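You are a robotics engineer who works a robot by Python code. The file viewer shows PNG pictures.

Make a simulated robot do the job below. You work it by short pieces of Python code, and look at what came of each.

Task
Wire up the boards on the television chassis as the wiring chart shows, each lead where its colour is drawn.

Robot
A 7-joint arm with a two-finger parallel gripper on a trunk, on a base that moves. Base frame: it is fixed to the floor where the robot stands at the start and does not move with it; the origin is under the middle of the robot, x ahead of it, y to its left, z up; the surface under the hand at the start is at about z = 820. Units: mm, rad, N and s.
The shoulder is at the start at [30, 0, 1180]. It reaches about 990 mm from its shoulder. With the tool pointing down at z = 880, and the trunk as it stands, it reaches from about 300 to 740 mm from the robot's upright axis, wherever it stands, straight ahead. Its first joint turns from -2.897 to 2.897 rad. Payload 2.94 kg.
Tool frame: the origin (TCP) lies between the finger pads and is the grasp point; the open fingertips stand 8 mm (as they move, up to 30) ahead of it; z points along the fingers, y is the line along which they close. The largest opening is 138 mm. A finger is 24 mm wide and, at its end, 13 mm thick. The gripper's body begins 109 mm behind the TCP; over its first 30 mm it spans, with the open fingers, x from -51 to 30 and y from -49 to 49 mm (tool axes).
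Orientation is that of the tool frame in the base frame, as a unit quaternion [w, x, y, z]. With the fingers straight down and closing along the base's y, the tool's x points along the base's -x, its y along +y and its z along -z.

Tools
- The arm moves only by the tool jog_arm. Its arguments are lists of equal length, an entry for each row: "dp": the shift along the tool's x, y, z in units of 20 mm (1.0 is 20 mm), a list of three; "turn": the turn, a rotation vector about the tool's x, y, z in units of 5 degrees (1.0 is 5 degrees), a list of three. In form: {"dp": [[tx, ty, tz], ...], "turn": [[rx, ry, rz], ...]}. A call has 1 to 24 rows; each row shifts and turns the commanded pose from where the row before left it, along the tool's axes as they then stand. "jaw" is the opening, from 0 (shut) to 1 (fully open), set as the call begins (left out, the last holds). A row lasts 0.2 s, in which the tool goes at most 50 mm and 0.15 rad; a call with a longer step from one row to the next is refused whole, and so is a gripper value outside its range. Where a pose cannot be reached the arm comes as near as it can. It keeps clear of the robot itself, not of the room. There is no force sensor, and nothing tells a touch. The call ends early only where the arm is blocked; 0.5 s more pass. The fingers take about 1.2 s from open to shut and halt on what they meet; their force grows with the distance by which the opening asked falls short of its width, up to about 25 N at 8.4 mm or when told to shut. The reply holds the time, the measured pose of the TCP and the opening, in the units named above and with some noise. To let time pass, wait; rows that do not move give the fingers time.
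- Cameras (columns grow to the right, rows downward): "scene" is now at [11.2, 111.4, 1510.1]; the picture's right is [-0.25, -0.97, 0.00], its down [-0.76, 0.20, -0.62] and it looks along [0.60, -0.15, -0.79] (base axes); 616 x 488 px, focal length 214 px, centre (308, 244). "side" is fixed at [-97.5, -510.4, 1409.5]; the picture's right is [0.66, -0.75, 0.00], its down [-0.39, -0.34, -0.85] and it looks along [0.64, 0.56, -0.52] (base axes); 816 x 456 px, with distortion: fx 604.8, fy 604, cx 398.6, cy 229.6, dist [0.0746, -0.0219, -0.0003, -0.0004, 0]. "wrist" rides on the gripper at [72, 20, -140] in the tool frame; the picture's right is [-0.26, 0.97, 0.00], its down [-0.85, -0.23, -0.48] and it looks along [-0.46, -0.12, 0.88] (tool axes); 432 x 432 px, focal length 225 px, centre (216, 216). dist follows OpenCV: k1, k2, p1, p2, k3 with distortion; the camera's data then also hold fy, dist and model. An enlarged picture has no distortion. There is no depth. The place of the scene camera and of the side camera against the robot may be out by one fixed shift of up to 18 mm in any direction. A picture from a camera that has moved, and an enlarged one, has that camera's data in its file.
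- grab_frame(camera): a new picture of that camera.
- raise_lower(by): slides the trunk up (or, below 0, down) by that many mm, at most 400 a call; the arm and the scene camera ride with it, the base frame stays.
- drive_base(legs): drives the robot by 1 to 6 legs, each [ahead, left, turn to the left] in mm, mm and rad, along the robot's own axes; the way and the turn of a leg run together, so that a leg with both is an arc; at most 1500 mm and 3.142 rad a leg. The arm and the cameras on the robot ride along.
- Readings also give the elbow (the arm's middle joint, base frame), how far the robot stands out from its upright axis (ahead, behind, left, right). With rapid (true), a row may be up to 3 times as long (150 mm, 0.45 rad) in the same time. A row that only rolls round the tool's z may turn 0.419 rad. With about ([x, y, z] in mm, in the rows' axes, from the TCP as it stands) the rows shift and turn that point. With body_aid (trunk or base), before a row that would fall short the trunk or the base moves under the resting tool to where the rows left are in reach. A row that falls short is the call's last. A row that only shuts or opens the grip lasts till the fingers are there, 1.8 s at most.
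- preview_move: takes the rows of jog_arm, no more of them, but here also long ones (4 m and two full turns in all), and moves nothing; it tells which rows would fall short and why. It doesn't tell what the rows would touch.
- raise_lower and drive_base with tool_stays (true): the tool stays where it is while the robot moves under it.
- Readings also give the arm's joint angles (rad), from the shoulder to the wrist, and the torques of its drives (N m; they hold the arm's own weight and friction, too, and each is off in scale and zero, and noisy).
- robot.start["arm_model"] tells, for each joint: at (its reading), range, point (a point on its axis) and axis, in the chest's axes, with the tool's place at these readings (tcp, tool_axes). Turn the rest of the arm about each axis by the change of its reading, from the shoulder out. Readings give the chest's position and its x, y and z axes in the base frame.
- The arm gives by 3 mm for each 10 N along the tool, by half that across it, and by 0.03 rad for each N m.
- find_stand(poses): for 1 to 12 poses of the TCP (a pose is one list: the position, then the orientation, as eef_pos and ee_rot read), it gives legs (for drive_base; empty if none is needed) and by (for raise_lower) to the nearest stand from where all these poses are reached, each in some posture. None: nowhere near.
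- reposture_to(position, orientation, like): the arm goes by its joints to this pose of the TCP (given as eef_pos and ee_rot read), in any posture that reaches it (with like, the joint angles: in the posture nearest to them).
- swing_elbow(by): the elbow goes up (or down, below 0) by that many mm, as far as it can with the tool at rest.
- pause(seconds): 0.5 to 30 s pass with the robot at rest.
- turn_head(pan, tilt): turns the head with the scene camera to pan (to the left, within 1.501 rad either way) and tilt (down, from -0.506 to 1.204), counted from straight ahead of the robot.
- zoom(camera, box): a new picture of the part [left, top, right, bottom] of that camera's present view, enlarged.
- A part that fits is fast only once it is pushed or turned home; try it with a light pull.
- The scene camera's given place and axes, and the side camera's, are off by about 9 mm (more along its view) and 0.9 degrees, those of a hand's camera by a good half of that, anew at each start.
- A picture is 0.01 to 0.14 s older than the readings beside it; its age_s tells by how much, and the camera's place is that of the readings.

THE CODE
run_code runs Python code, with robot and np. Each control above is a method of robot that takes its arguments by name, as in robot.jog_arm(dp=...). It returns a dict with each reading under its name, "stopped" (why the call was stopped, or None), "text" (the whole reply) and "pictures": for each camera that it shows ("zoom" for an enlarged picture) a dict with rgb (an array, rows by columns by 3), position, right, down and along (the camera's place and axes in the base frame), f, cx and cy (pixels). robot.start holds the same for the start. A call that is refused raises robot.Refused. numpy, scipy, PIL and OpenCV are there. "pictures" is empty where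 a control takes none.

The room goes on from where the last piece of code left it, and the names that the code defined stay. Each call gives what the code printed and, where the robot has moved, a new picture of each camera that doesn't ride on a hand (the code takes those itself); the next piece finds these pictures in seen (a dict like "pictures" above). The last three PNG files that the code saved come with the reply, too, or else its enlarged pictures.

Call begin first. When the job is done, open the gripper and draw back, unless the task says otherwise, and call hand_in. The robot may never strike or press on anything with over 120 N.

Request:
begin()

```text
The code runs in /workdir/runs/start0.
time: 0.0
eef_pos: [404.0, -154.1, 1116.9]
ee_rot: [0.001, 0.0, 1.0, 0.0]
grip_width: 138.0
joint angles: [0.391, 0.136, 0.003, 1.948, -0.002, 1.058, -0.387]
joint torques: [-0.09, -11.24, -0.02, -7.74, 0.05, 0.06, 0.01]
elbow: [105.2, -32.3, 1531.3]
trunk travel left (down, up): [-400.0, 54.0]
robot x, y, heading: [-1.0, -2.5, -0.002]
stands out: [455.0, 283.0, 283.0, 283.0]
chest position: [0.3, -0.9, 1180.0]
chest axes: [[1.0, 0.0, 0.0], [0.0, 1.0, 0.0], [0.0, 0.0, 1.0]]
head pan, tilt: [-0.253, 0.908]
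at 0 s; pictures: scene, side
```

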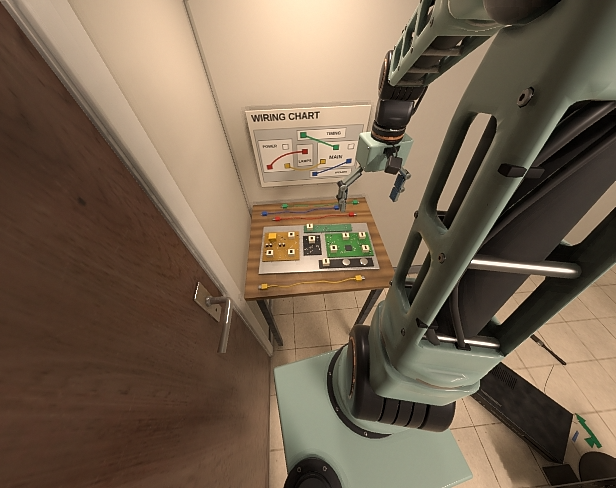

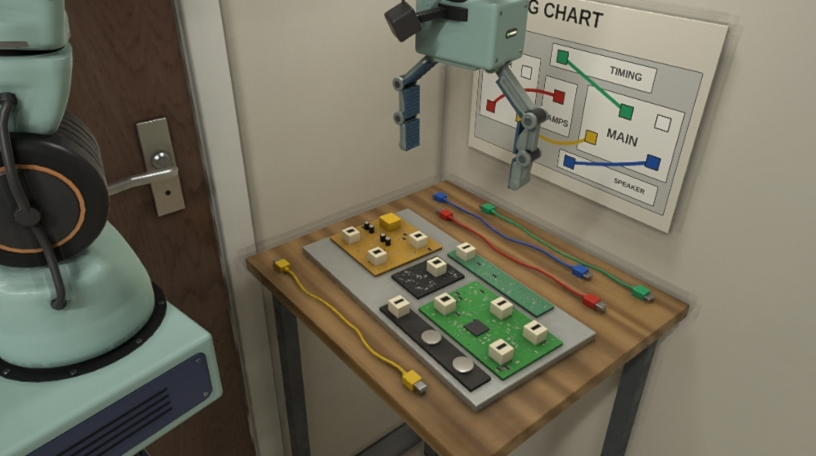

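```python
from PIL import Image
print(robot.start.keys())
print(robot.start['arm_model'])
for k,v in robot.start['pictures'].items():
    print(k,{a:b for a,b in v.items() if a!='rgb'})
r=robot.zoom(camera='scene',box=[240,95,380,195]); Image.fromarray(r['pictures']['zoom']['rgb']).save('a.png')
print(r['text'])
r=robot.zoom(camera='scene',box=[240,190,400,305]); Image.fromarray(r['pictures']['zoom']['rgb']).save('b.png')
r=robot.grab_frame(camera='wrist'); Image.fromarray(r['pictures']['wrist']['rgb']).save('c.png')
print({a:b for a,b in r['pictures']['wrist'].items() if a!='rgb'})
```

```text
dict_keys(['stopped', 'text', 'time', 'eef_pos', 'ee_rot', 'grip_width', 'joint angles', 'joint torques', 'elbow', 'trunk travel left (down, up)', 'robot x, y, heading', 'stands out', 'chest position', 'chest axes', 'head pan, tilt', 'pictures', 'arm_model'])
{'at': [0.39148, 0.13648, 0.00367, 1.94779, -0.00087, 1.05715, -0.38746], 'range': [[-2.86234, 2.86234], [-1.46608, 2.05949], [-2.56563, 2.56563], [0.03491, 2.56563], [-2.86234, 2.86234], [-2.00713, 2.00713], [-3.00197, 3.00197]], 'point': [[30.0, 0.0, -140.0], [30.0, 0.0, 0.0], [43.6, -5.6, 107.0], [106.7, -31.5, 352.0], [212.5, -74.8, 326.8], [404.5, -153.1, 209.8], [404.5, -153.1, 139.8]], 'axis': [[0.0, 0.0, -1.0], [0.3816, 0.9243, 0.0], [0.1258, -0.052, 0.9907], [0.3782, 0.9257, 0.0005], [0.8064, -0.3292, -0.4913], [0.3778, 0.9259, -0.0003], [0.0, -0.0003, -1.0]], 'slides': [False, False, False, False, False, False, False], 'tcp': [404.5, -153.2, -62.2], 'tool_axes': [[-1.0, -0.0001, 0.0], [-0.0001, 1.0, -0.0003], [0.0, -0.0003, -1.0]]}
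scene {'position': array([  11.2,  111.4, 1510.1]), 'right': array([-0.2499, -0.9683,  0.    ]), 'down': array([-0.7626,  0.1968, -0.6163]), 'along': array([ 0.5967, -0.154 , -0.7876]), 'f': 213.9, 'cx': 308.0, 'cy': 244.0, 'age_s': 0.049}
wrist {'position': array([ 331.9, -133. , 1258.1]), 'right': array([ 2.617e-01,  9.651e-01, -5.000e-04]), 'down': array([ 0.8493, -0.2301,  0.4751]), 'along': array([ 0.4584, -0.1248, -0.88  ]), 'f': 224.8, 'cx': 216.0, 'cy': 216.0, 'age_s': 0.027}
side {'position': array([ -97.5, -510.4, 1409.5]), 'right': array([ 0.6584, -0.7527,  0.    ]), 'down': array([-0.3923, -0.3432, -0.8534]), 'along': array([ 0.6423,  0.5619, -0.5213]), 'f': 604.8, 'cx': 398.6, 'cy': 229.6, 'fy': 604.0, 'dist': array([ 0.0746, -0.0219, -0.0003, -0.0004,  0.    ]), 'model': 'radial', 'age_s': 0.069}
4.40 times; it has an f, cx and cy of its own
{'position': array([ 331.9, -133. , 1258.1]), 'right': array([ 2.617e-01,  9.651e-01, -5.000e-04]), 'down': array([ 0.8493, -0.2301,  0.4751]), 'along': array([ 0.4584, -0.1248, -0.88  ]), 'f': 224.8, 'cx': 216.0, 'cy': 216.0, 'age_s': 0.027}
at 0 s; pictures: a.png, b.png, c.png
```

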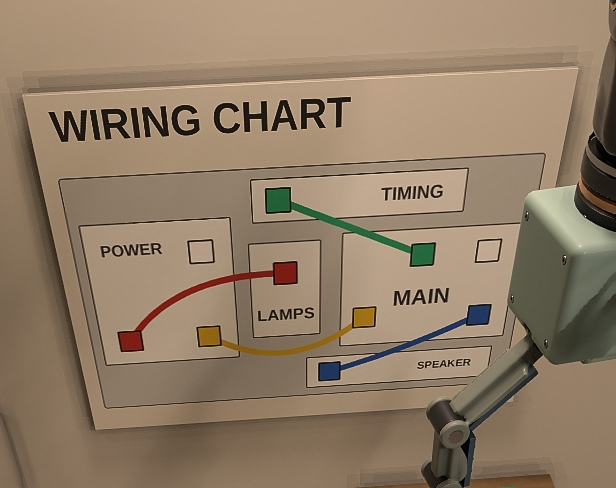

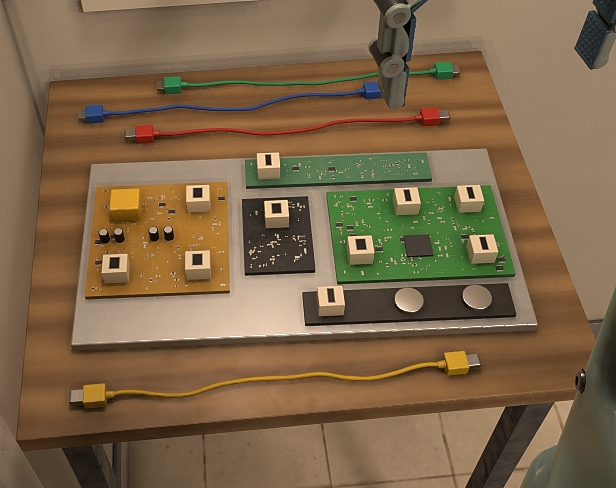

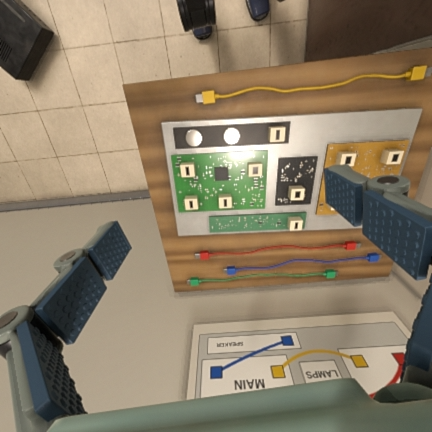

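```python
def sv(r,name,key=None):
    p=r['pictures']; key=key or list(p)[0]
    Image.fromarray(p[key]['rgb']).save(name); return p[key]
z1=sv(robot.zoom(camera='side',box=[370,270,570,410]),'a.png')
z2=sv(robot.zoom(camera='side',box=[320,180,520,310]),'b.png')
z3=sv(robot.zoom(camera='side',box=[540,240,676,330]),'c.png')
```

```text
at 0 s; pictures: a.png, b.png, c.png
```

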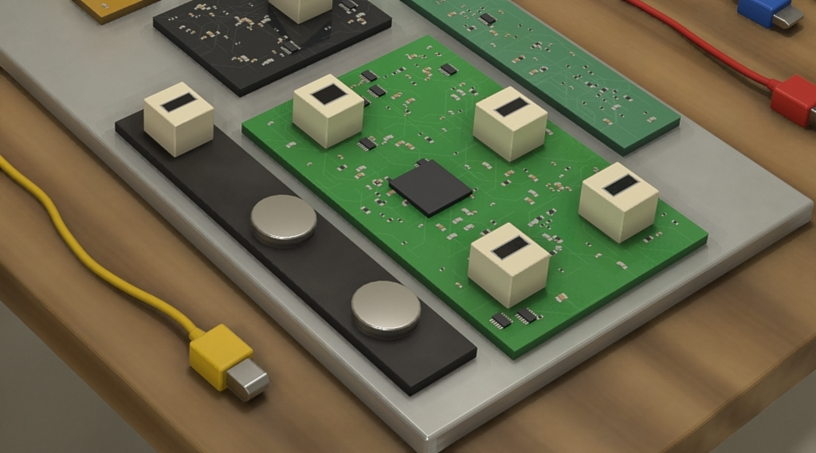

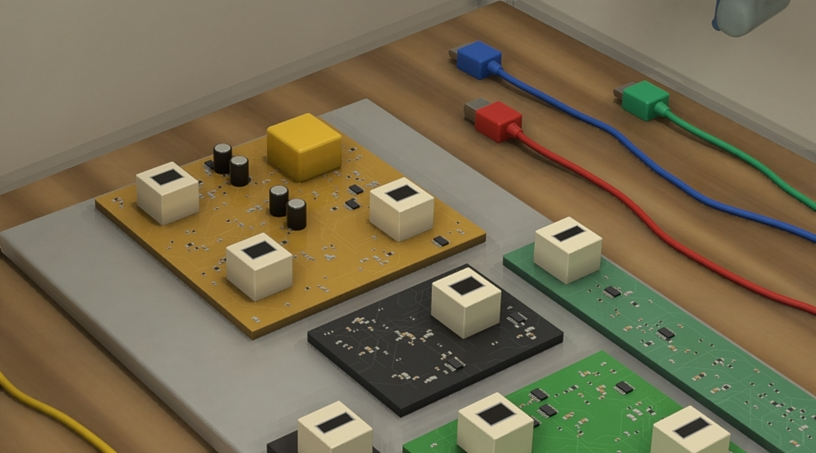

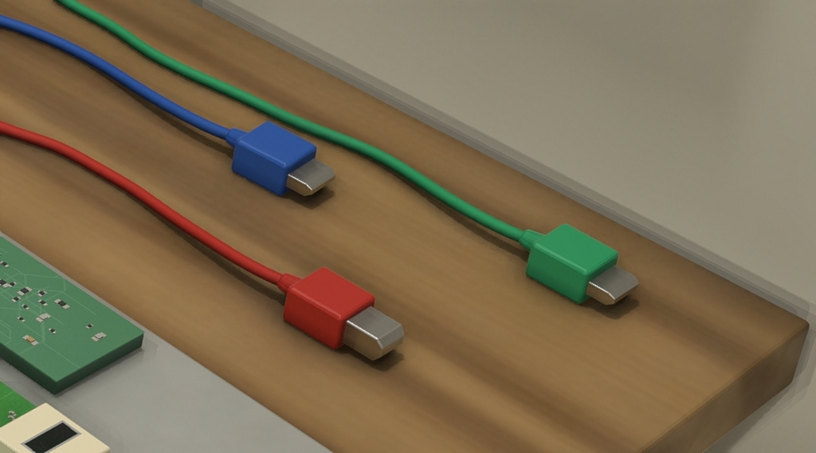

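```python
import cv2, time
from scipy.spatial.transform import Rotation as Rot
from scipy.optimize import least_squares
np.set_printoptions(precision=2,suppress=True,linewidth=150)
def ray(c,u,v):
    if 'dist' in c and c['dist'] is not None:
        K=np.array([[c['f'],0,c['cx']],[0,c.get('fy',c['f']),c['cy']],[0,0,1]])
        x,y=cv2.undistortPoints(np.array([[[u,v]]],float),K,np.array(c['dist']))[0,0]
    else: x=(u-c['cx'])/c['f']; y=(v-c['cy'])/c['f']
    d=x*c['right']+y*c['down']+c['along']; return np.array(c['position'],float),d/np.linalg.norm(d)
def onz(c,u,v,z):
    o,d=ray(c,u,v); return o+d*(z-o[2])/d[2]
def tri(*obs):
    A=np.zeros((3,3));b=np.zeros(3);rs=[]
    for c,u,v in obs:
        o,d=ray(c,u,v);M=np.eye(3)-np.outer(d,d);A+=M;b+=M@o;rs.append((M,o))
    p=np.linalg.solve(A,b); return p,[round(float(np.linalg.norm(M@(p-o))),1) for M,o in rs]
def proj(c,p):
    q=np.asarray(p,float)-c['position']; z=q@c['along']
    return np.stack([c['cx']+c['f']*(q@c['right'])/z,c['cy']+c['f']*(q@c['down'])/z],-1)
S=robot.start['pictures']
zs=robot.zoom(camera='scene',box=[240,190,400,305])['pictures']['zoom']
print({a:b for a,b in zs.items() if a!='rgb'})
for n,(a,b,c) in dict(spk=((330,294),(399,301),(280,134)),mainLL=((360,243),(446,298),(257,170)),mainUL=((406,195),(501,302),(226,203)),mainLR=((483,243),(501,345),(187,170)),timing=((268,159),(465,247),(298,226)),lamps=((276,207),(436,262),(298,194)),powL=((115,263),(351,231),(397,157)),powR=((198,259),(377,252),(349,160))).items():
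    print(n,tri((zs,*a),(S['side'],*b),(S['wrist'],*c)))
for n,a in dict(tFL=(20,440),tFR=(605,390),tBL=(50,82),tBR=(482,52),yL=(94,395),yR=(456,362),rL=(144,133),rR=(429,116),bL=(94,114),bR=(372,90),gL=(172,85),gR=(444,70)).items():
    print(n,onz(zs,*a,820 if n[0]=='t' else 830))
print('chart', tri((S['scene'],261.5,187.5),(S['side'],469,146)))
print('tabBL', tri((zs,50,82),(S['side'],443,181)))
```

```text
{'position': array([  11.2,  111.4, 1510.1]), 'right': array([-0.25, -0.97,  0.  ]), 'down': array([-0.76,  0.2 , -0.62]), 'along': array([ 0.6 , -0.15, -0.79]), 'f': 823.7, 'cx': 261.8, 'cy': 230.5, 'age_s': 0.049}
spk (array([413.9 , -54.55, 870.09]), [5.9, 7.0, 7.5])
mainLL (array([ 464.18, -101.07,  868.96]), [5.8, 6.8, 7.2])
mainUL (array([ 511.46, -167.19,  867.86]), [5.4, 4.1, 4.9])
mainLR (array([ 431.72, -217.62,  870.29]), [4.3, 5.0, 4.3])
timing (array([596.08, -42.09, 868.8 ]), [6.4, 4.4, 7.6])
lamps (array([528.44, -34.1 , 869.12]), [5.1, 5.3, 5.7])
powL (array([501.99, 132.59, 871.14]), [7.9, 8.5, 7.2])
powR (array([486.14,  55.25, 870.08]), [6.9, 6.7, 6.6])
tFL [359.12 243.16 820.  ]
tFR [ 273.64 -283.77  820.  ]
tBL [825.7 172.1 820. ]
tBR [ 744.68 -369.21  820.  ]
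yL [381.1  173.06 830.  ]
yR [ 330.56 -157.94  830.  ]
rL [698.97  74.46 830.  ]
rR [ 642.9  -254.76  830.  ]
bL [744.74 126.38 830.  ]
bR [ 702.13 -204.61  830.  ]
gL [771.38  28.03 830.  ]
gR [ 714.23 -302.8   830.  ]
chart (array([821.96, 114.2 , 923.06]), [6.0, 6.0])
tabBL (array([819.06, 170.48, 830.55]), [3.9, 3.9])
at 0 s; pictures: 008_zoom.png
```

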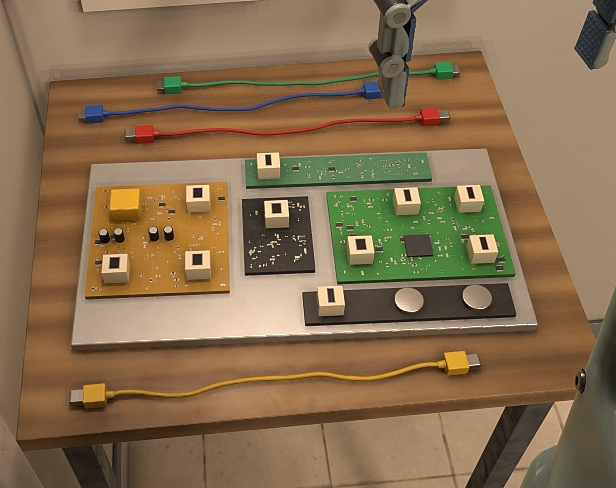

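```python
def q2R(q): return Rot.from_quat([q[1],q[2],q[3],q[0]]).as_matrix()
def R2q(R):
    q=Rot.from_matrix(R).as_quat(); return [q[3],q[0],q[1],q[2]]
def rv(ax,deg): 
    ax=np.array(ax,float); return Rot.from_rotvec(ax/np.linalg.norm(ax)*np.radians(deg)).as_matrix()
class St: pass
st=St(); st.last=robot.start
st.P=np.array(robot.start['eef_pos'],float); st.R=q2R(robot.start['ee_rot'])
def meas(r=None):
    r=r or st.last; return np.array(r['eef_pos'],float),q2R(r['ee_rot'])
def rows(P0,R0,P1,R1,step=30,astep=6.0,nmin=1):
    w=Rot.from_matrix(R0.T@R1).as_rotvec()
    n=int(max(nmin,np.ceil(np.linalg.norm(P1-P0)/step),np.ceil(np.degrees(np.linalg.norm(w))/astep)))
    dp=[];tu=[];R=R0
    for i in range(n):
        dp.append((R.T@(P1-P0)/n/20).tolist()); tu.append((np.degrees(w)/n/5).tolist())
        R=R@Rot.from_rotvec(w/n).as_matrix()
    return dp,tu
def report(r):
    p,R=meas(r)
    print('t',r['time'],'p',p,'err',p-st.P,'aerr',np.degrees(Rot.from_matrix(R@st.R.T).as_rotvec()),'w',r['grip_width'],'stop',r['stopped'])
def go(P=None,R=None,jaw=None,step=30,astep=6.0,nmin=1,quiet=False,**kw):
    P=st.P if P is None else np.array(P,float); R=st.R if R is None else R
    dp,tu=rows(st.P,st.R,P,R,step,astep,nmin)
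    for i in range(0,len(dp),24):
        a=dict(dp=dp[i:i+24],turn=tu[i:i+24],**kw)
        if jaw is not None: a['jaw']=jaw
        r=robot.jog_arm(**a); st.last=r
        if r['stopped']:
            print('STOPPED',r['text']); st.P,st.R=meas(r); return r
    st.P=P.copy(); st.R=R.copy()
    if not quiet: report(r)
    return r
Rdown=np.array([[-1,0,0],[0,1,0],[0,0,-1.]])
r=go([480,-100,1080],Rdown)
print(r['text']); print(r['pictures'].keys())
r=robot.grab_frame(camera='wrist'); print(r.keys()); sv(r,'a.png');
print(repr(r['pictures']['wrist']['right'].tolist()), st.last['eef_pos'], st.last['ee_rot'])
```

```text
t 1.3 p [ 480.6  -98.4 1080.9] err [0.6 1.6 0.9] aerr [0.   0.23 0.  ] w 138.0 stop None
time: 1.3
eef_pos: [480.6, -98.4, 1080.9]
ee_rot: [-0.002, 0.0, 1.0, 0.0]
grip_width: 138.0
joint angles: [0.264, 0.325, 0.059, 1.806, -0.024, 1.014, -0.195]
joint torques: [0.26, -14.42, 0.15, -7.53, 0.13, 0.0, -0.02]
elbow: [175.7, -36.7, 1510.8]
joints allow a turn about the tool's z of: [4.014, -3.665]
trunk travel left (down, up): [-400.0, 54.0]
robot x, y, heading: [-1.0, -2.5, -0.002]
stands out: [532.0, 283.0, 283.0, 283.0]
chest position: [0.2, -0.9, 1180.0]
chest axes: [[1.0, 0.0, 0.0001], [0.0, 1.0, 0.0], [-0.0001, 0.0, 1.0]]
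head pan, tilt: [-0.253, 0.908]
dict_keys([])
dict_keys(['stopped', 'text', 'taken', 'pictures'])
[0.2614, 0.9653, -0.0024] [480.6, -98.4, 1080.9] [-0.002, 0.0, 1.0, 0.0]
at 1 s; pictures: scene, side, a.png
```

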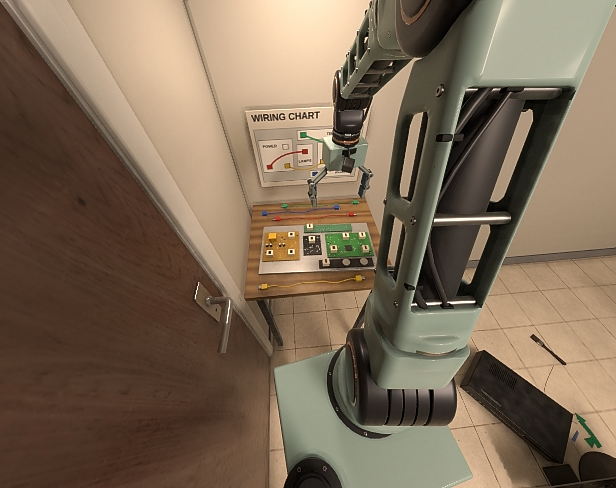

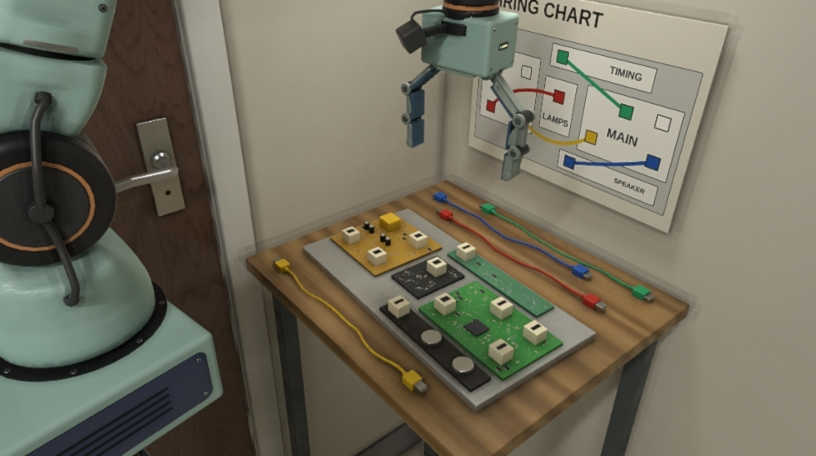

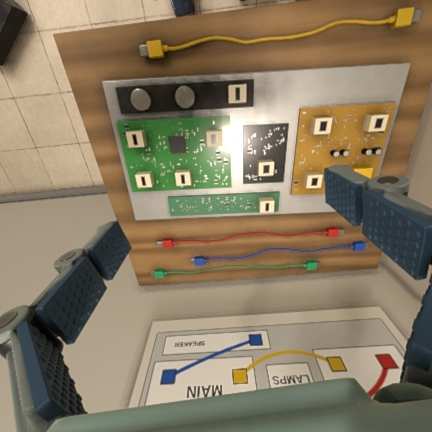

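```python
W=robot.grab_frame(camera='wrist')['pictures']['wrist']
px=dict(spk=(238,93),mainLL=(214,138),mainUL=(183,178),mainLR=(135,138),mainUR=(143,180),timing=(268,205),lamps=(266,169),powL=(378,123),powR=(323,125),powU=(314,181))
SK={k:onz(W,*v,865) for k,v in px.items()}
def zoomat(cam,u,v,h,size):
    w,hh=size
    l=min(max(u-h,0),w-2*h); t=min(max(v-h,0),hh-2*h)
    return robot.zoom(camera=cam,box=[int(round(l)),int(round(t)),int(round(l))+2*h,int(round(t))+2*h])['pictures']['zoom']
def wz(u,v,h=36): return zoomat('wrist',u,v,h,(432,432))
def tile(ims,n=4,name='a.png',sc=1):
    ims=[np.array(i) for i in ims]
    H=max(i.shape[0] for i in ims);Wd=max(i.shape[1] for i in ims)
    out=np.zeros((H*((len(ims)+n-1)//n),Wd*min(n,len(ims)),3),np.uint8)
    for k,i in enumerate(ims): out[(k//n)*H:(k//n)*H+i.shape[0],(k%n)*Wd:(k%n)*Wd+i.shape[1]]=i
    if sc!=1: out=cv2.resize(out,None,fx=sc,fy=sc,interpolation=cv2.INTER_AREA if sc<1 else cv2.INTER_CUBIC)
    Image.fromarray(out).save(name)
t0=time.time()
Z={k:wz(*v) for k,v in px.items()}
print(time.time()-t0)
print({a:b for a,b in Z['spk'].items() if a!='rgb'},Z['spk']['rgb'].shape)
tile([z['rgb'] for z in Z.values()],4)
print(SK)
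```

```text
3.2405858039855957
{'position': array([ 408. ,  -78.7, 1221.1]), 'right': array([ 0.26,  0.97, -0.  ]), 'down': array([ 0.85, -0.23,  0.48]), 'along': array([ 0.46, -0.13, -0.88]), 'f': 1348.9, 'cx': 84.0, 'cy': 954.0, 'age_s': 0.025} (432, 432, 3)
{'spk': array([413.97, -49.52, 865.  ]), 'mainLL': array([462.96, -97.61, 865.  ]), 'mainUL': array([ 510.53, -163.78,  865.  ]), 'mainLR': array([ 431.67, -213.34,  865.  ]), 'mainUR': array([ 496.5 , -228.99,  865.  ]), 'timing': array([596.06, -36.06, 865.  ]), 'lamps': array([531.16, -29.17, 865.  ]), 'powL': array([505.52, 140.61, 865.  ]), 'powR': array([487.25,  62.57, 865.  ]), 'powU': array([572.09,  44.43, 865.  ])}
at 1 s; pictures: a.png
```

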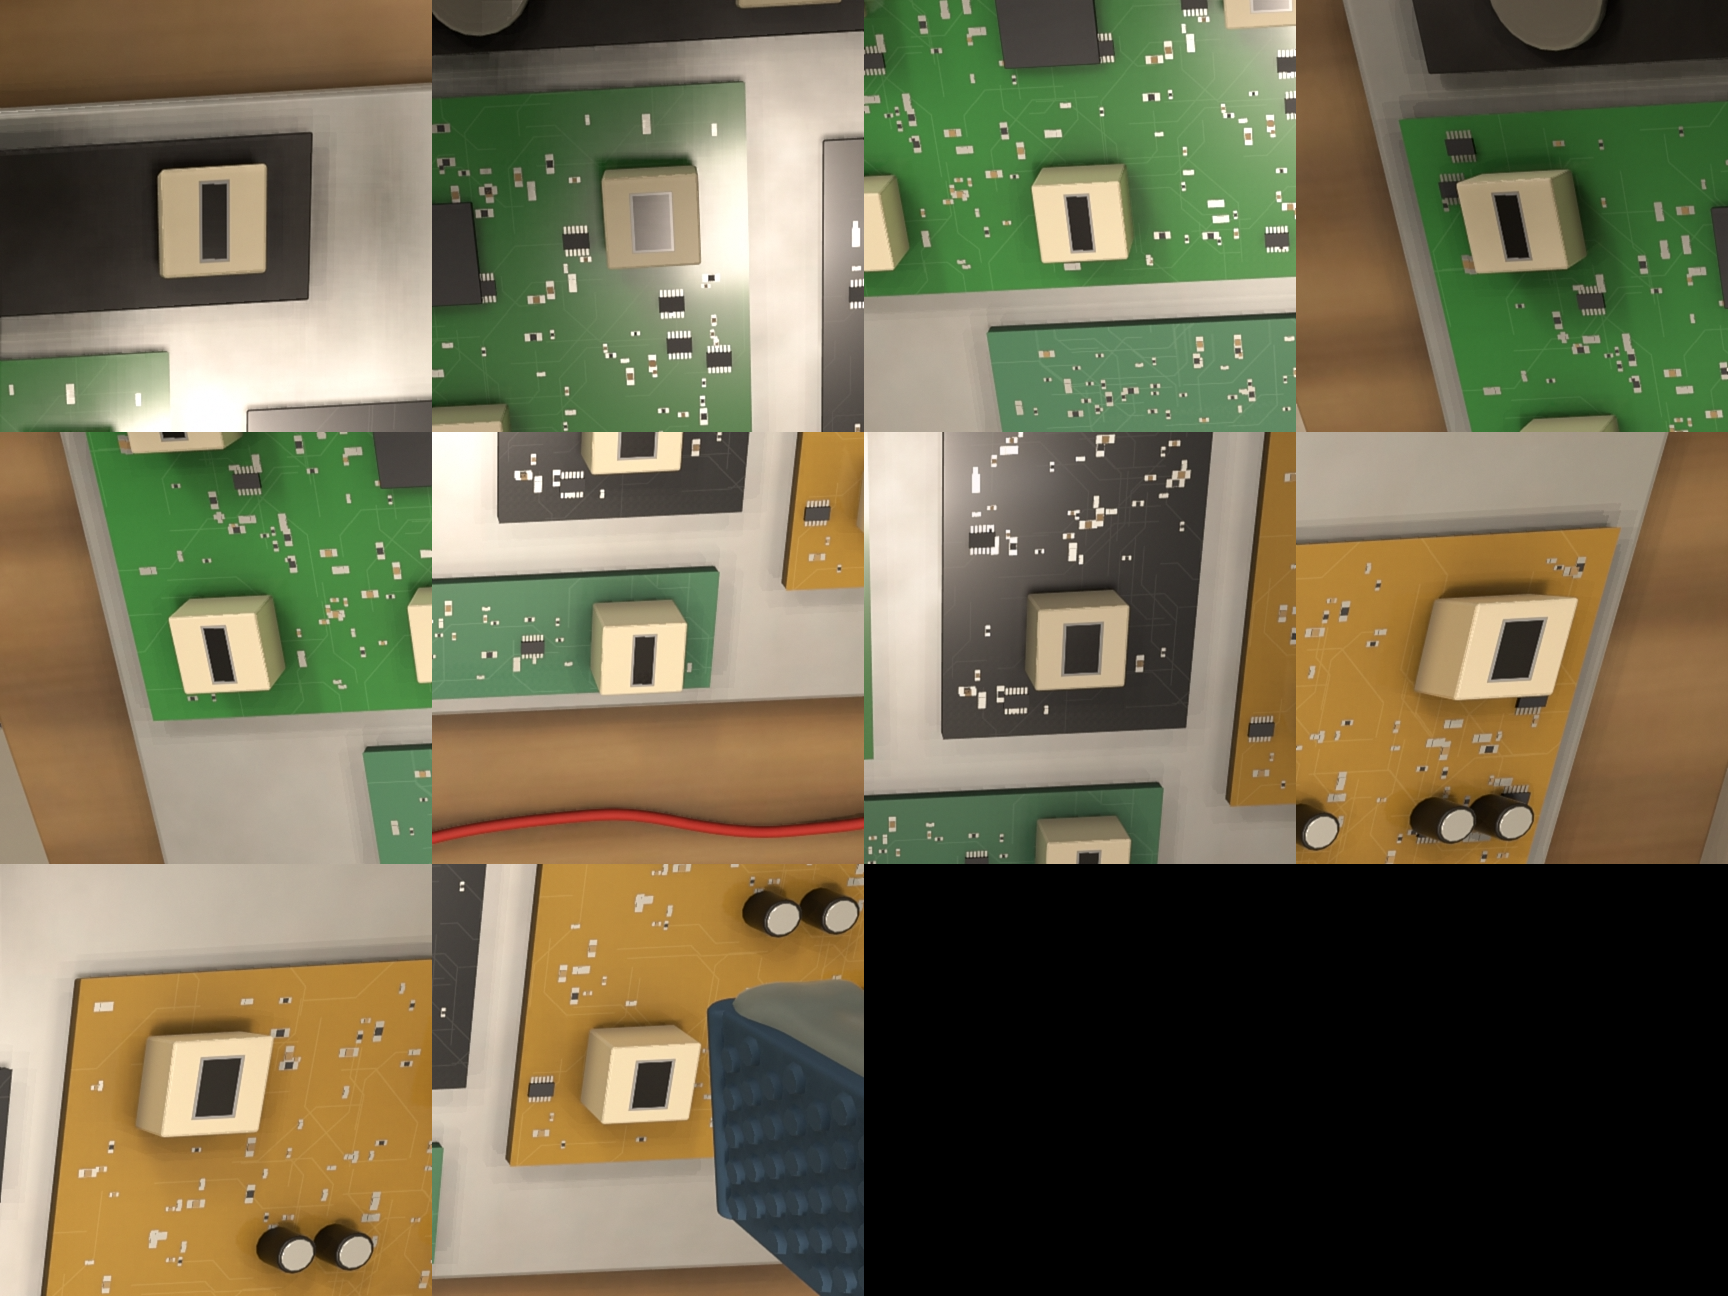

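```python
from scipy.ndimage import map_coordinates
def quad_refine(g,Q,sign=1,rng=3.0):
    # Q 4x2 (pixel-index coords); refine each edge at max gradient outward (dark inside)
    c=Q.mean(0);L=[]
    for i in range(4):
        a,b=Q[i],Q[(i+1)%4]; t=(b-a)/np.linalg.norm(b-a); n=np.array([t[1],-t[0]])
        if n@((a+b)/2-c)<0:n=-n
        pts=[];ss=np.arange(-rng,rng+.01,.25)
        for f in np.linspace(.2,.8,15):
            p=a+(b-a)*f; xy=p[None]+ss[:,None]*n[None]
            v=map_coordinates(g,[xy[:,1],xy[:,0]],order=1); d=np.gradient(v)*sign
            d=np.clip(d-0.4*d.max(),0,None)
            if d.sum()<=0: continue
            pts.append(p+n*(d@ss/d.sum()))
        pts=np.array(pts); m=pts.mean(0); _,_,vt=np.linalg.svd(pts-m); nn=vt[1]
        L.append(np.r_[nn,-nn@m])
    out=[]
    for i in range(4):
        h=np.cross(L[i-1],L[i]); out.append(h[:2]/h[2])
    return np.array(out)
def find_slot(z,P,maxd=70):
    g=z['rgb'].astype(float).mean(2); pp=proj(z,P)
    m=(z['rgb'].max(2)<95).astype(np.uint8)
    n,lab,stt,cen=cv2.connectedComponentsWithStats(m)
    best=None
    dist=np.linalg.norm(P-z['position']); s=z['f']/dist
    for i in range(1,n):
        A=stt[i,4]/s**2
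        if A<25 or A>260: continue
        d=np.linalg.norm(cen[i]-pp)
        if d>maxd: continue
        mm=(lab==i).astype(np.uint8)
        k=int(2*s); ring=cv2.dilate(mm,np.ones((2*k+5,2*k+5),np.uint8))-cv2.dilate(mm,np.ones((2*k-1,2*k-1),np.uint8))
        if np.percentile(z['rgb'][...,0][ring>0],5)<130 or np.percentile(z['rgb'][...,2][ring>0],10)<90: continue
        if best is None or d<best[0]: best=(d,mm)
    if best is None: return None
    cn=max(cv2.findContours(best[1],cv2.RETR_EXTERNAL,cv2.CHAIN_APPROX_NONE)[0],key=len)
    for e in (.03,.04,.02,.05,.06):
        ap=cv2.approxPolyDP(cv2.convexHull(cn),e*cv2.arcLength(cn,True),True)
        if len(ap)==4:break
    else: return None
    Q=ap[:,0].astype(float)
    try:
        Q=quad_refine(g,Q,rng=2.5);Q=quad_refine(g,Q,rng=2.0)
    except Exception as e: return None
    return Q+0.5
TH=np.radians(-10)
def Tm(th): return np.array([[np.cos(th),-np.sin(th),0],[np.sin(th),np.cos(th),0],[0,0,1]])
T=Tm(TH)
views=[]
def snap(tag='',store=True):
    W=robot.grab_frame(camera='wrist')['pictures']['wrist']
    v=dict(W=W,P=meas()[0],R=meas()[1],Pc=st.P.copy(),Rc=st.R.copy(),q=np.array(st.last['joint angles']),obs={},tag=tag,Z={})
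    for k,P in SK.items():
        if (P-W['position'])@W['along']<50: continue
        u,vv=proj(W,P)
        if not(12<u<420 and 12<vv<420): continue
        z=wz(u,vv); Q=find_slot(z,P,maxd=110)
        if Q is None: continue
        # order the corners in table axes
        X=np.array([T.T@(onz(z,*q,P[2])) for q in Q]); X-=X.mean(0)
        idx=[int(np.argmax(X[:,0]*a/np.abs(X[:,0]).mean()+X[:,1]*b/np.abs(X[:,1]).mean())) for a,b in((1,1),(1,-1),(-1,-1),(-1,1))]
        if len(set(idx))<4: continue
        v['obs'][k]=(Q[idx]-[z['cx'],z['cy']])/z['f']; v['Z'][k]=z
    if store: views.append(v)
    print(tag,list(v['obs']))
    return v
v=snap('0')
for k,z in v['Z'].items():
    Q=v['obs'][k]*z['f']+[z['cx'],z['cy']]
    X=np.array([onz(z,*q,865) for q in Q]); e=X[0]-X[3]
    print(k,X.mean(0),np.linalg.norm(X[0]-X[3]).round(1),np.linalg.norm(X[0]-X[1]).round(1),np.degrees(np.arctan2(e[1],e[0])).round(1))
for P,R in [([520,-60,1010],Rdown),([470,-60,1010],rv([0,0,1],40)@Rdown),([470,-80,1020],rv([0,0,1],80)@Rdown)]:
    go(P,R); st.last=robot.pause(seconds=0.5); snap()
tile([v['W']['rgb'] for v in views],4)
```

```text
0 ['spk', 'mainLL', 'mainUL', 'mainLR', 'mainUR', 'timing', 'lamps', 'powL', 'powR', 'powU']
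spk [415.08 -50.12 865.  ] 15.2 5.8 -12.1
mainLL [485.85 -97.48 865.  ] 4.0 6.8 -11.4
mainUL [ 512.63 -164.54  865.  ] 15.4 5.7 -12.6
mainLR [ 434.13 -214.46  865.  ] 15.3 5.6 -12.7
mainUR [ 498.66 -228.99  865.  ] 15.5 5.6 -12.7
timing [599.89 -37.94 865.  ] 15.5 5.8 -11.6
lamps [531.7  -28.63 865.  ] 13.1 9.1 -11.8
powL [506.36 141.86 865.  ] 13.1 9.0 -11.5
powR [489.23  62.97 865.  ] 13.1 9.1 -11.8
powU [573.89  45.37 865.  ] 13.1 9.1 -11.8
t 2.4 p [ 520.4  -58.7 1010.1] err [0.4 1.3 0.1] aerr [0.   0.23 0.  ] w 138.0 stop None
 ['spk', 'mainLL', 'mainUL', 'mainLR', 'mainUR', 'timing', 'lamps', 'powL', 'powR', 'powU']
t 4.6 p [ 469.7  -59.  1011.1] err [-0.3  1.   1.1] aerr [-0.11 -0.04  0.13] w 138.0 stop None
 ['spk', 'mainUL', 'mainLR', 'mainUR', 'timing', 'lamps', 'powL', 'powR', 'powU']
t 6.7 p [ 470.1  -79.  1021. ] err [0.1 1.  1. ] aerr [-0.09 -0.07 -0.23] w 138.0 stop None
 ['spk', 'mainLL', 'mainUL', 'mainLR', 'mainUR', 'timing', 'lamps', 'powL', 'powR', 'powU']
at 7 s; pictures: scene, side, a.png
```

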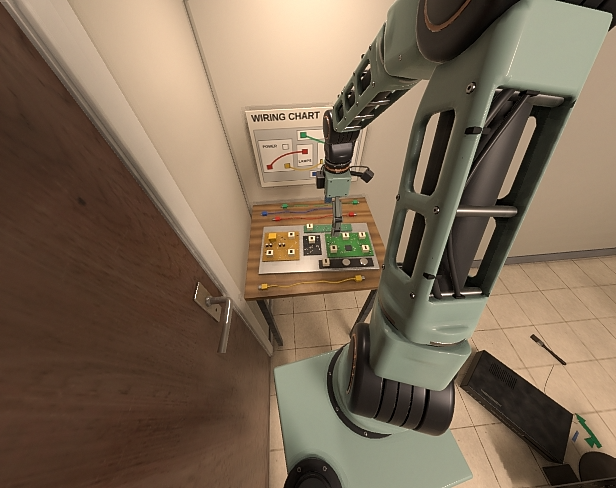

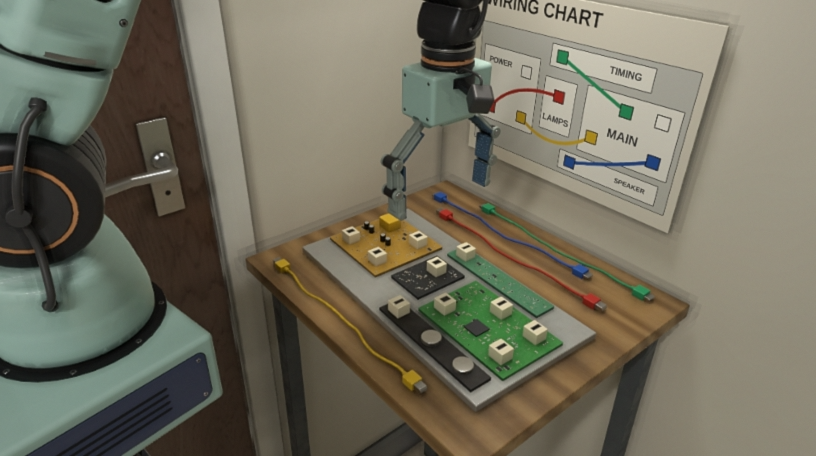

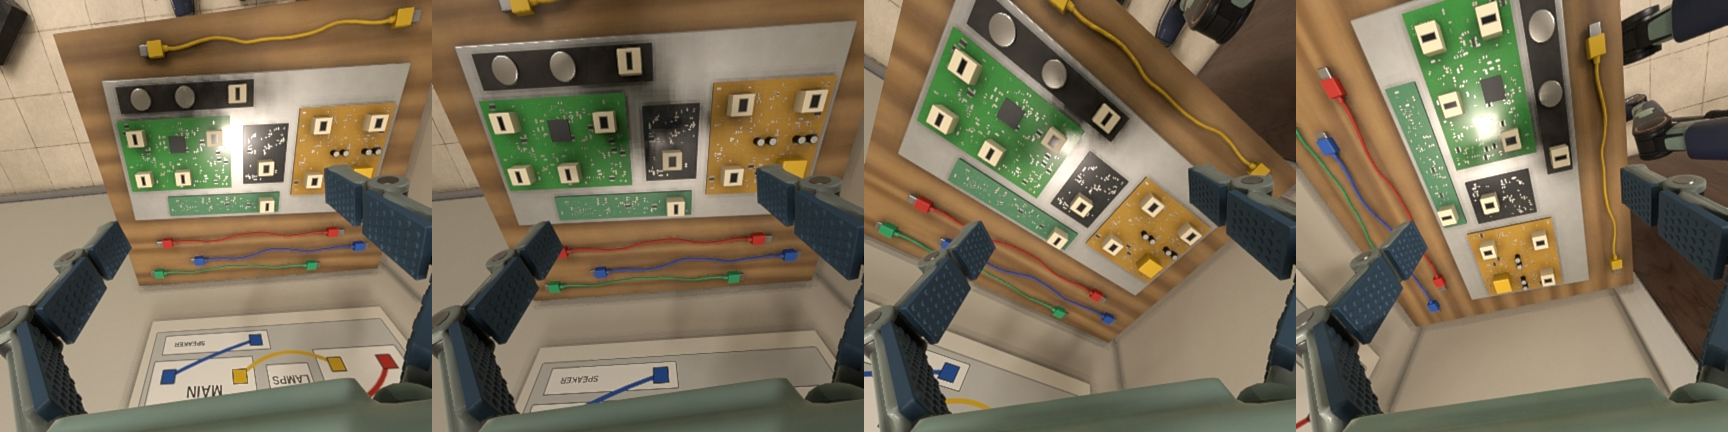

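```python
TH=np.radians(-12);T=Tm(TH)
def w(u,v,z): return T@np.array([u,v,z],float)
def tb(p): return T.T@np.asarray(p,float)
def Rt(cam,tilt,yaw=0,lean=0):
    # cam=+1: hand camera on the +v side when upright; tilt>0: fingers point toward +v ; lean>0: fingers point toward +u
    R0=rv([0,0,1],-90*cam)@Rdown
    return T@rv([0,0,1],yaw)@rv([0,1,0],-lean)@rv([1,0,0],tilt)@R0
print(Rt(-1,30))
for k in SK: print(k,tb(SK[k]))
for P,R in [(w(500,-20,990),Rt(-1,-25)),(w(480,60,980),Rt(-1,0)),(w(490,60,990),Rt(-1,30)),(w(490,0,960),Rt(-1,45))]:
    r=go(P,R); print(r['joint angles'],r['elbow']); st.last=robot.pause(seconds=0.5); snap()
tile([v['W']['rgb'] for v in views[-4:]],4)
```

```text
[[-0.18 -0.98  0.1 ]
 [-0.85  0.21  0.49]
 [-0.5   0.   -0.87]]
spk [415.23  37.63 865.  ]
mainLL [473.14   0.78 865.  ]
mainUL [533.42 -54.05 865.  ]
mainLR [ 466.59 -118.93  865.  ]
mainUR [ 533.26 -120.75  865.  ]
timing [590.53  88.65 865.  ]
lamps [525.62  81.9  865.  ]
powL [465.24 242.64 865.  ]
powR [463.59 162.51 865.  ]
powU [550.36 162.4  865.  ]
t 8.7 p [ 485.  -123.7  990.7] err [ 0.08 -0.18  0.7 ] aerr [-0.11  0.3  -0.21] w 138.0 stop None
[0.136, 0.553, 0.145, 1.843, -0.634, 0.956, -0.942] [245.8, -25.4, 1467.2]
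 ['spk', 'mainLL', 'mainUL', 'mainLR', 'mainUR', 'timing', 'lamps', 'powR', 'powU']
t 10.6 p [482.4 -40.7 981. ] err [0.41 0.41 1.  ] aerr [-0.07  0.09  0.07] w 138.0 stop None
[0.384, 0.49, 0.365, 1.929, -0.246, 0.768, -1.243] [217.3, -65.6, 1479.7]
 ['spk', 'mainUL', 'timing', 'lamps', 'powL', 'powR', 'powU']
t 12.5 p [492.  -42.3 991.2] err [0.23 0.89 1.2 ] aerr [-0.07  0.23  0.21] w 138.0 stop None
[0.904, 0.648, 0.667, 1.89, 0.19, 0.796, -1.831] [195.5, -171.6, 1452.5]
 ['spk', 'timing', 'lamps', 'powL', 'powR', 'powU']
t 14.0 p [ 477.5 -102.   961. ] err [-1.79 -0.12  1.  ] aerr [ 0.19 -0.25  0.05] w 138.0 stop None
[1.138, 0.901, 0.707, 1.77, 0.243, 0.937, -2.103] [177.3, -261.8, 1382.6]
 ['spk', 'mainLL', 'timing', 'lamps', 'powL', 'powR', 'powU']
at 14 s; pictures: scene, side, a.png
```

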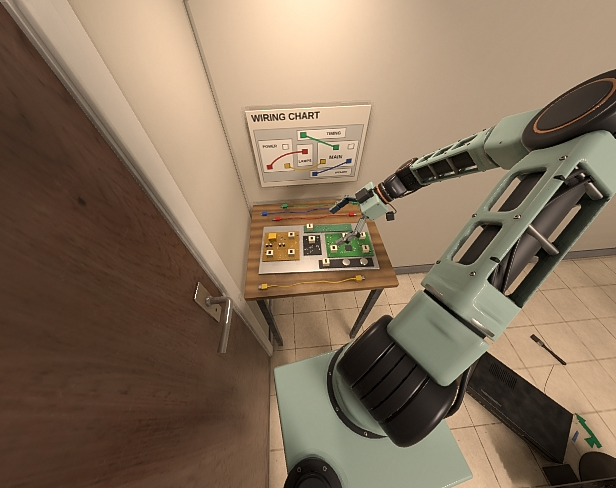

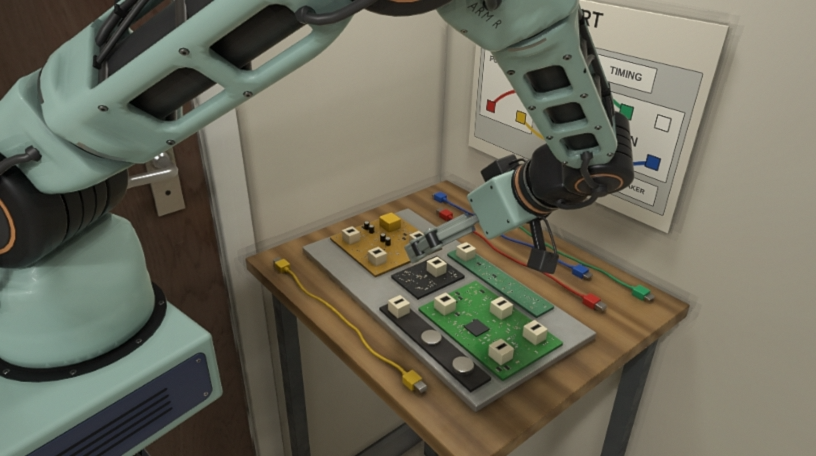

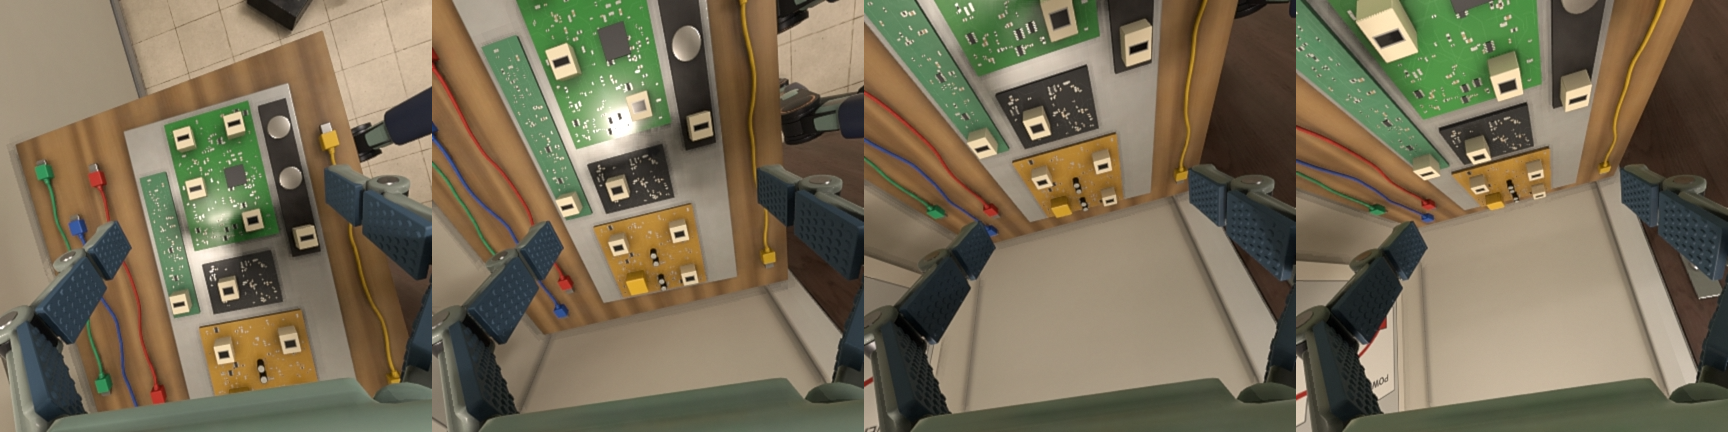

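```python
go(w(490,40,1000),Rt(-1,0))
go(w(490,40,1000),Rt(-1,0,-90))
for P,R in [(w(490,20,990),Rt(1,0)),(w(490,-60,970),Rt(1,-30)),(w(500,100,970),Rt(1,25)),(w(490,160,950),Rt(1,45))]:
    r=go(P,R); print(r['joint angles'],r['elbow']); st.last=robot.pause(seconds=0.5); snap()
tile([v['W']['rgb'] for v in views[-4:]],4)
```

```text
t 16.5 p [ 489.   -64.2 1001.3] err [ 1.39 -1.45  1.3 ] aerr [-0.06  0.25 -0.18] w 138.0 stop None
t 20.0 p [ 489.1  -63.6 1000.7] err [ 1.49 -0.85  0.7 ] aerr [ 0.13  0.1  -0.29] w 138.0 stop None
t 23.4 p [483.6 -81.9 988.6] err [ 0.15  0.41 -1.4 ] aerr [ 0.14  0.56 -0.34] w 138.0 stop None
[-0.093, 0.487, -0.333, 1.895, 0.215, 0.801, 1.431] [227.3, 6.8, 1481.3]
 ['spk', 'mainLL', 'mainUL', 'mainLR', 'mainUR', 'timing']
t 25.3 p [ 467.1 -160.6  970.8] err [ 0.28 -0.03  0.8 ] aerr [-0.24  0.06 -0.11] w 138.0 stop None
[-0.428, 0.674, -0.62, 1.908, -0.227, 0.738, 1.864] [261.9, 85.1, 1443.7]
 ['mainLL', 'mainUL', 'mainLR', 'mainUR']
t 28.1 p [509.5  -4.6 970.9] err [-0.36  1.54  0.9 ] aerr [-0.12  0.09  0.05] w 138.0 stop None
[0.243, 0.567, -0.012, 1.887, 0.625, 0.813, 1.063] [248.1, -53.8, 1464.9]
 ['spk', 'mainLL', 'mainUL', 'timing', 'powL', 'powR', 'powU']
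t 29.9 p [512.6  54.8 949.1] err [ 0.04  0.17 -0.9 ] aerr [ 0.09  0.18 -0.13] w 138.0 stop None
[0.447, 0.721, 0.19, 1.918, 0.941, 0.855, 0.724] [270.5, -105.9, 1428.3]
 ['powL', 'powR', 'powU']
at 30 s; pictures: scene, side, a.png
```

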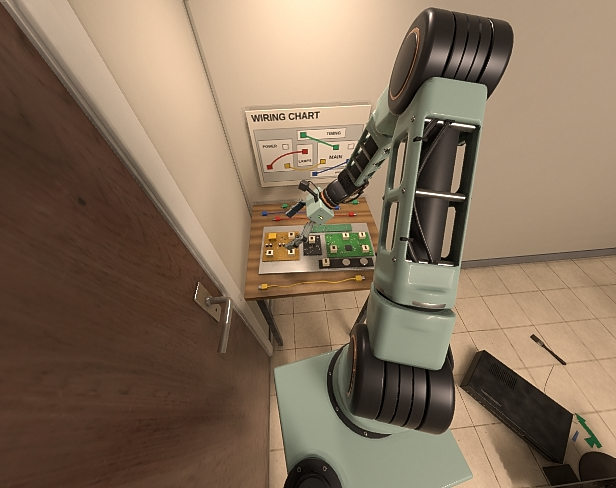

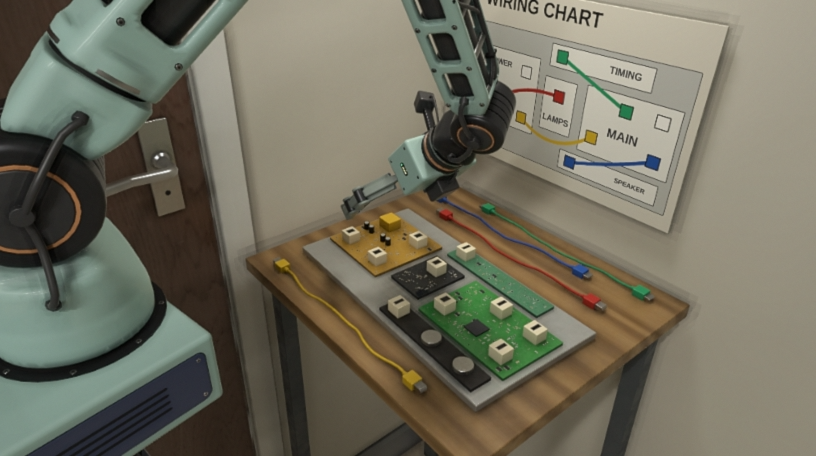

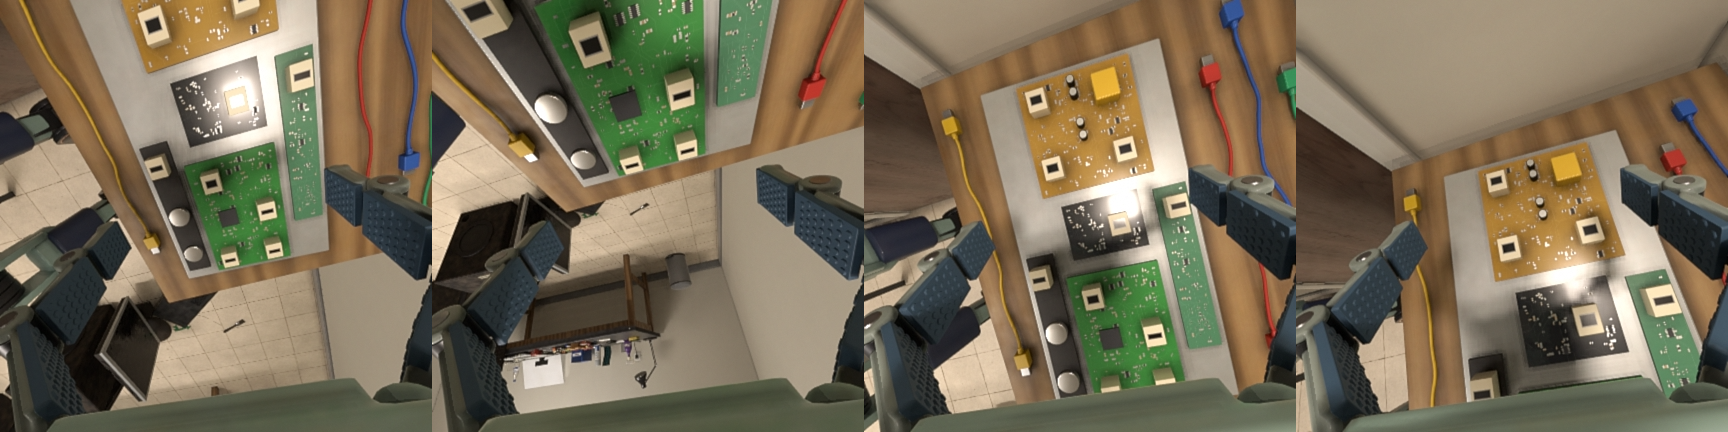

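```python
def camR(c): 
    M=np.stack([c['right'],c['down'],c['along']],1); U,_,Vt=np.linalg.svd(M); return U@Vt
# nominal mount from the readings
Cs=np.array([v['R'].T@(v['W']['position']-v['P']) for v in views]); print(Cs.mean(0),Cs.std(0))
Rs=Rot.from_matrix([v['R'].T@camR(v['W']) for v in views]); RC0=Rs.mean().as_matrix(); C0=Cs.mean(0); print(RC0, np.degrees((Rs*Rs.mean().inv()).as_rotvec()).std(0))
names=list(SK); big={'mainLL','lamps','powL','powR','powU'}
SG=np.array([(1,1),(1,-1),(-1,-1),(-1,1)])
def ba(views,sp=0.5,sa=0.1,verbose=True):
    nv=len(views)
    def unpack(x):
        return x[:3],x[3:6],x[6],x[7],x[8:12],x[12:32].reshape(10,2),x[32],x[33:].reshape(nv,6)
    def res(x,det=False):
        dc,dr,th,zz,dims,xy,fs,dv=unpack(x); out=[];D=[]
        Tt=Tm(th); dR=Rot.from_rotvec(np.radians(dr)).as_matrix()
        for i,v in enumerate(views):
            Rtool=camR(v['W'])@RC0.T; Ptool=v['W']['position']-Rtool@C0
            Rtool=Rot.from_rotvec(np.radians(dv[i,3:])).as_matrix()@Rtool; Ptool=Ptool+dv[i,:3]
            Rc=Rtool@dR@RC0; Pc=Ptool+Rtool@(C0+dc)
            for k,o in v['obs'].items():
                d=dims[:2] if k in big else dims[2:]
                X=np.r_[xy[names.index(k)],zz]+(np.c_[SG*d/2,np.zeros(4)])@Tt.T
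                q=(X-Pc)@Rc; e=(q[:,:2]/q[:,2:]*fs-o)*1349
                out.append(e.ravel()/0.5); D.append((i,k,np.abs(e).max()))
        if det: return D
        return np.concatenate(out+[(dv[:,:3]/sp).ravel(),(dv[:,3:]/sa).ravel(),[(fs-1)/0.0005]])
    x0=np.r_[np.zeros(6),TH,865,13,9,15.4,5.7,np.array([SK[k][:2] for k in names]).ravel(),1,np.zeros(6*nv)]
    s=least_squares(res,x0,loss='soft_l1',x_scale='jac')
    D=res(s.x,True)
    bad=[(i,k) for i,k,e in D if e>4]
    if bad:
        print('drop',[(i,k,round(e,1)) for i,k,e in D if e>4])
        for i,k in bad: views[i]['obs'].pop(k)
        s=least_squares(res,s.x,loss='soft_l1',x_scale='jac'); D=res(s.x,True)
    sd=np.sqrt(np.diag(np.linalg.inv(s.jac.T@s.jac)))
    dc,dr,th,zz,dims,xy,fs,dv=unpack(s.x)
    if verbose:
        print('dc',dc,sd[:3],'dr',dr,sd[3:6],'th',np.degrees(th),'z',zz,sd[7],'dims',dims,'fs',fs); print('med err',np.median([d[2] for d in D])); print(dv)
    return dc,dr,th,zz,dims,xy
dc,dr,th,zz,dims,xy=ba(views)
for k,p in zip(names,xy): print(k,Tm(th).T@np.r_[p,zz])
```

```text
[  72.73   19.55 -139.58] [1.02 0.7  0.86]
[[-0.26 -0.85 -0.46]
 [ 0.97 -0.23 -0.12]
 [ 0.   -0.48  0.88]] [0.07 0.08 0.11]
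drop [(0, 'mainLL', np.float64(100.9)), (3, 'mainUL', np.float64(12.3))]
dc [-7.02 -4.61 10.66] [0.32 0.31 0.53] dr [-0.29  1.04 -0.14] [0.04 0.04 0.1 ] th -12.289093761531642 z 856.3897208073296 0.9177914315006159 dims [12.96  8.97 15.16  5.64] fs 0.9999845199597761
med err 0.4779616654417156
[[-0.31 -0.16 -0.39 -0.03  0.12  0.01]
 [-0.51  0.87  0.1  -0.   -0.    0.09]
 [-0.25 -0.03 -0.65 -0.02  0.04 -0.07]
 [-0.13  0.39 -0.57 -0.01  0.02  0.03]
 [ 1.14  0.18 -1.    0.05 -0.12 -0.1 ]
 [-0.16 -0.04  0.01 -0.01  0.03 -0.02]
 [ 0.37 -0.    0.52  0.02  0.02  0.05]
 [ 0.2  -0.76 -0.14 -0.   -0.05 -0.01]
 [ 0.28 -0.7   0.43 -0.03  0.01  0.1 ]
 [-0.81 -0.    0.62 -0.09 -0.02 -0.01]
 [-0.02 -0.3   0.83  0.02  0.04 -0.05]
 [ 0.63  0.67  0.05  0.02 -0.02  0.03]]
spk [416.63  36.08 856.39]
mainLL [474.77   1.23 856.39]
mainUL [534.97 -53.63 856.39]
mainLR [ 470.12 -118.9   856.39]
mainUR [ 535.18 -118.7   856.39]
timing [591.56  86.63 856.39]
lamps [524.55  81.42 856.39]
powL [464.05 241.29 856.39]
powR [464.29 161.27 856.39]
powU [549.32 161.52 856.39]
at 30 s; pictures: none, as the robot has not moved
```

```python
TH=th;T=Tm(TH); ZS=zz
for k,p in zip(names,xy): SK[k]=np.r_[p,zz]
dR=Rot.from_rotvec(np.radians(dr)).as_matrix(); RC=dR@RC0; CC=C0+dc
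def fix(c):
    c=dict(c); Rtool=camR(c)@RC0.T; Ptool=c['position']-Rtool@C0
    Rc=Rtool@RC; c['position']=Ptool+Rtool@CC; c['right'],c['down'],c['along']=Rc.T; c['Pt']=Ptool;c['Rt']=Rtool; return c
def wgrab(): return fix(robot.grab_frame(camera='wrist')['pictures']['wrist'])
def wzoom(u,v,h=36): return fix(wz(u,v,h))
for i in range(4):
    c=wgrab(); print(c['Pt'],c['right'].tolist())
r=go(w(450,20,1000),Rt(1,0,-37),jaw=22/138)
st.last=robot.pause(seconds=1); print(st.last['grip_width'])
def sz(u,v,h=68,cam='side'):
    Wd,H=(816,456) if cam=='side' else (616,488)
    hv=int(round(h*H/Wd))
    l=int(min(max(u-h,0),Wd-2*h)); t=int(min(max(v-hv,0),H-2*hv))
    return robot.zoom(camera=cam,box=[l,t,l+2*h,t+2*hv])['pictures']['zoom']
Sd=robot.grab_frame(camera='side')['pictures']['side']
z=sz(*proj(Sd,st.P+[0,0,90]),h=260); Image.fromarray(z['rgb']).save('a.png')
c=wgrab(); Image.fromarray(c['rgb']).resize((864,864),Image.BICUBIC).save('b.png')
```

```text
[511.53  54.04 949.64] [0.9048201613644635, -0.3829688418143054, -0.18610572744490173]
[511.53  54.04 949.64] [0.9048201613644635, -0.3829688418143054, -0.18610572744490173]
[511.53  54.04 949.64] [0.9048201613644635, -0.3829688418143054, -0.18610572744490173]
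[511.53  54.04 949.64] [0.9048201613644635, -0.3829688418143054, -0.18610572744490173]
t 32.8 p [ 443.2  -75.5 1000.5] err [-0.75  0.74  0.5 ] aerr [-0.04  0.11 -0.22] w 21.9 stop None
21.9
at 34 s; pictures: scene, side, a.png, b.png
```

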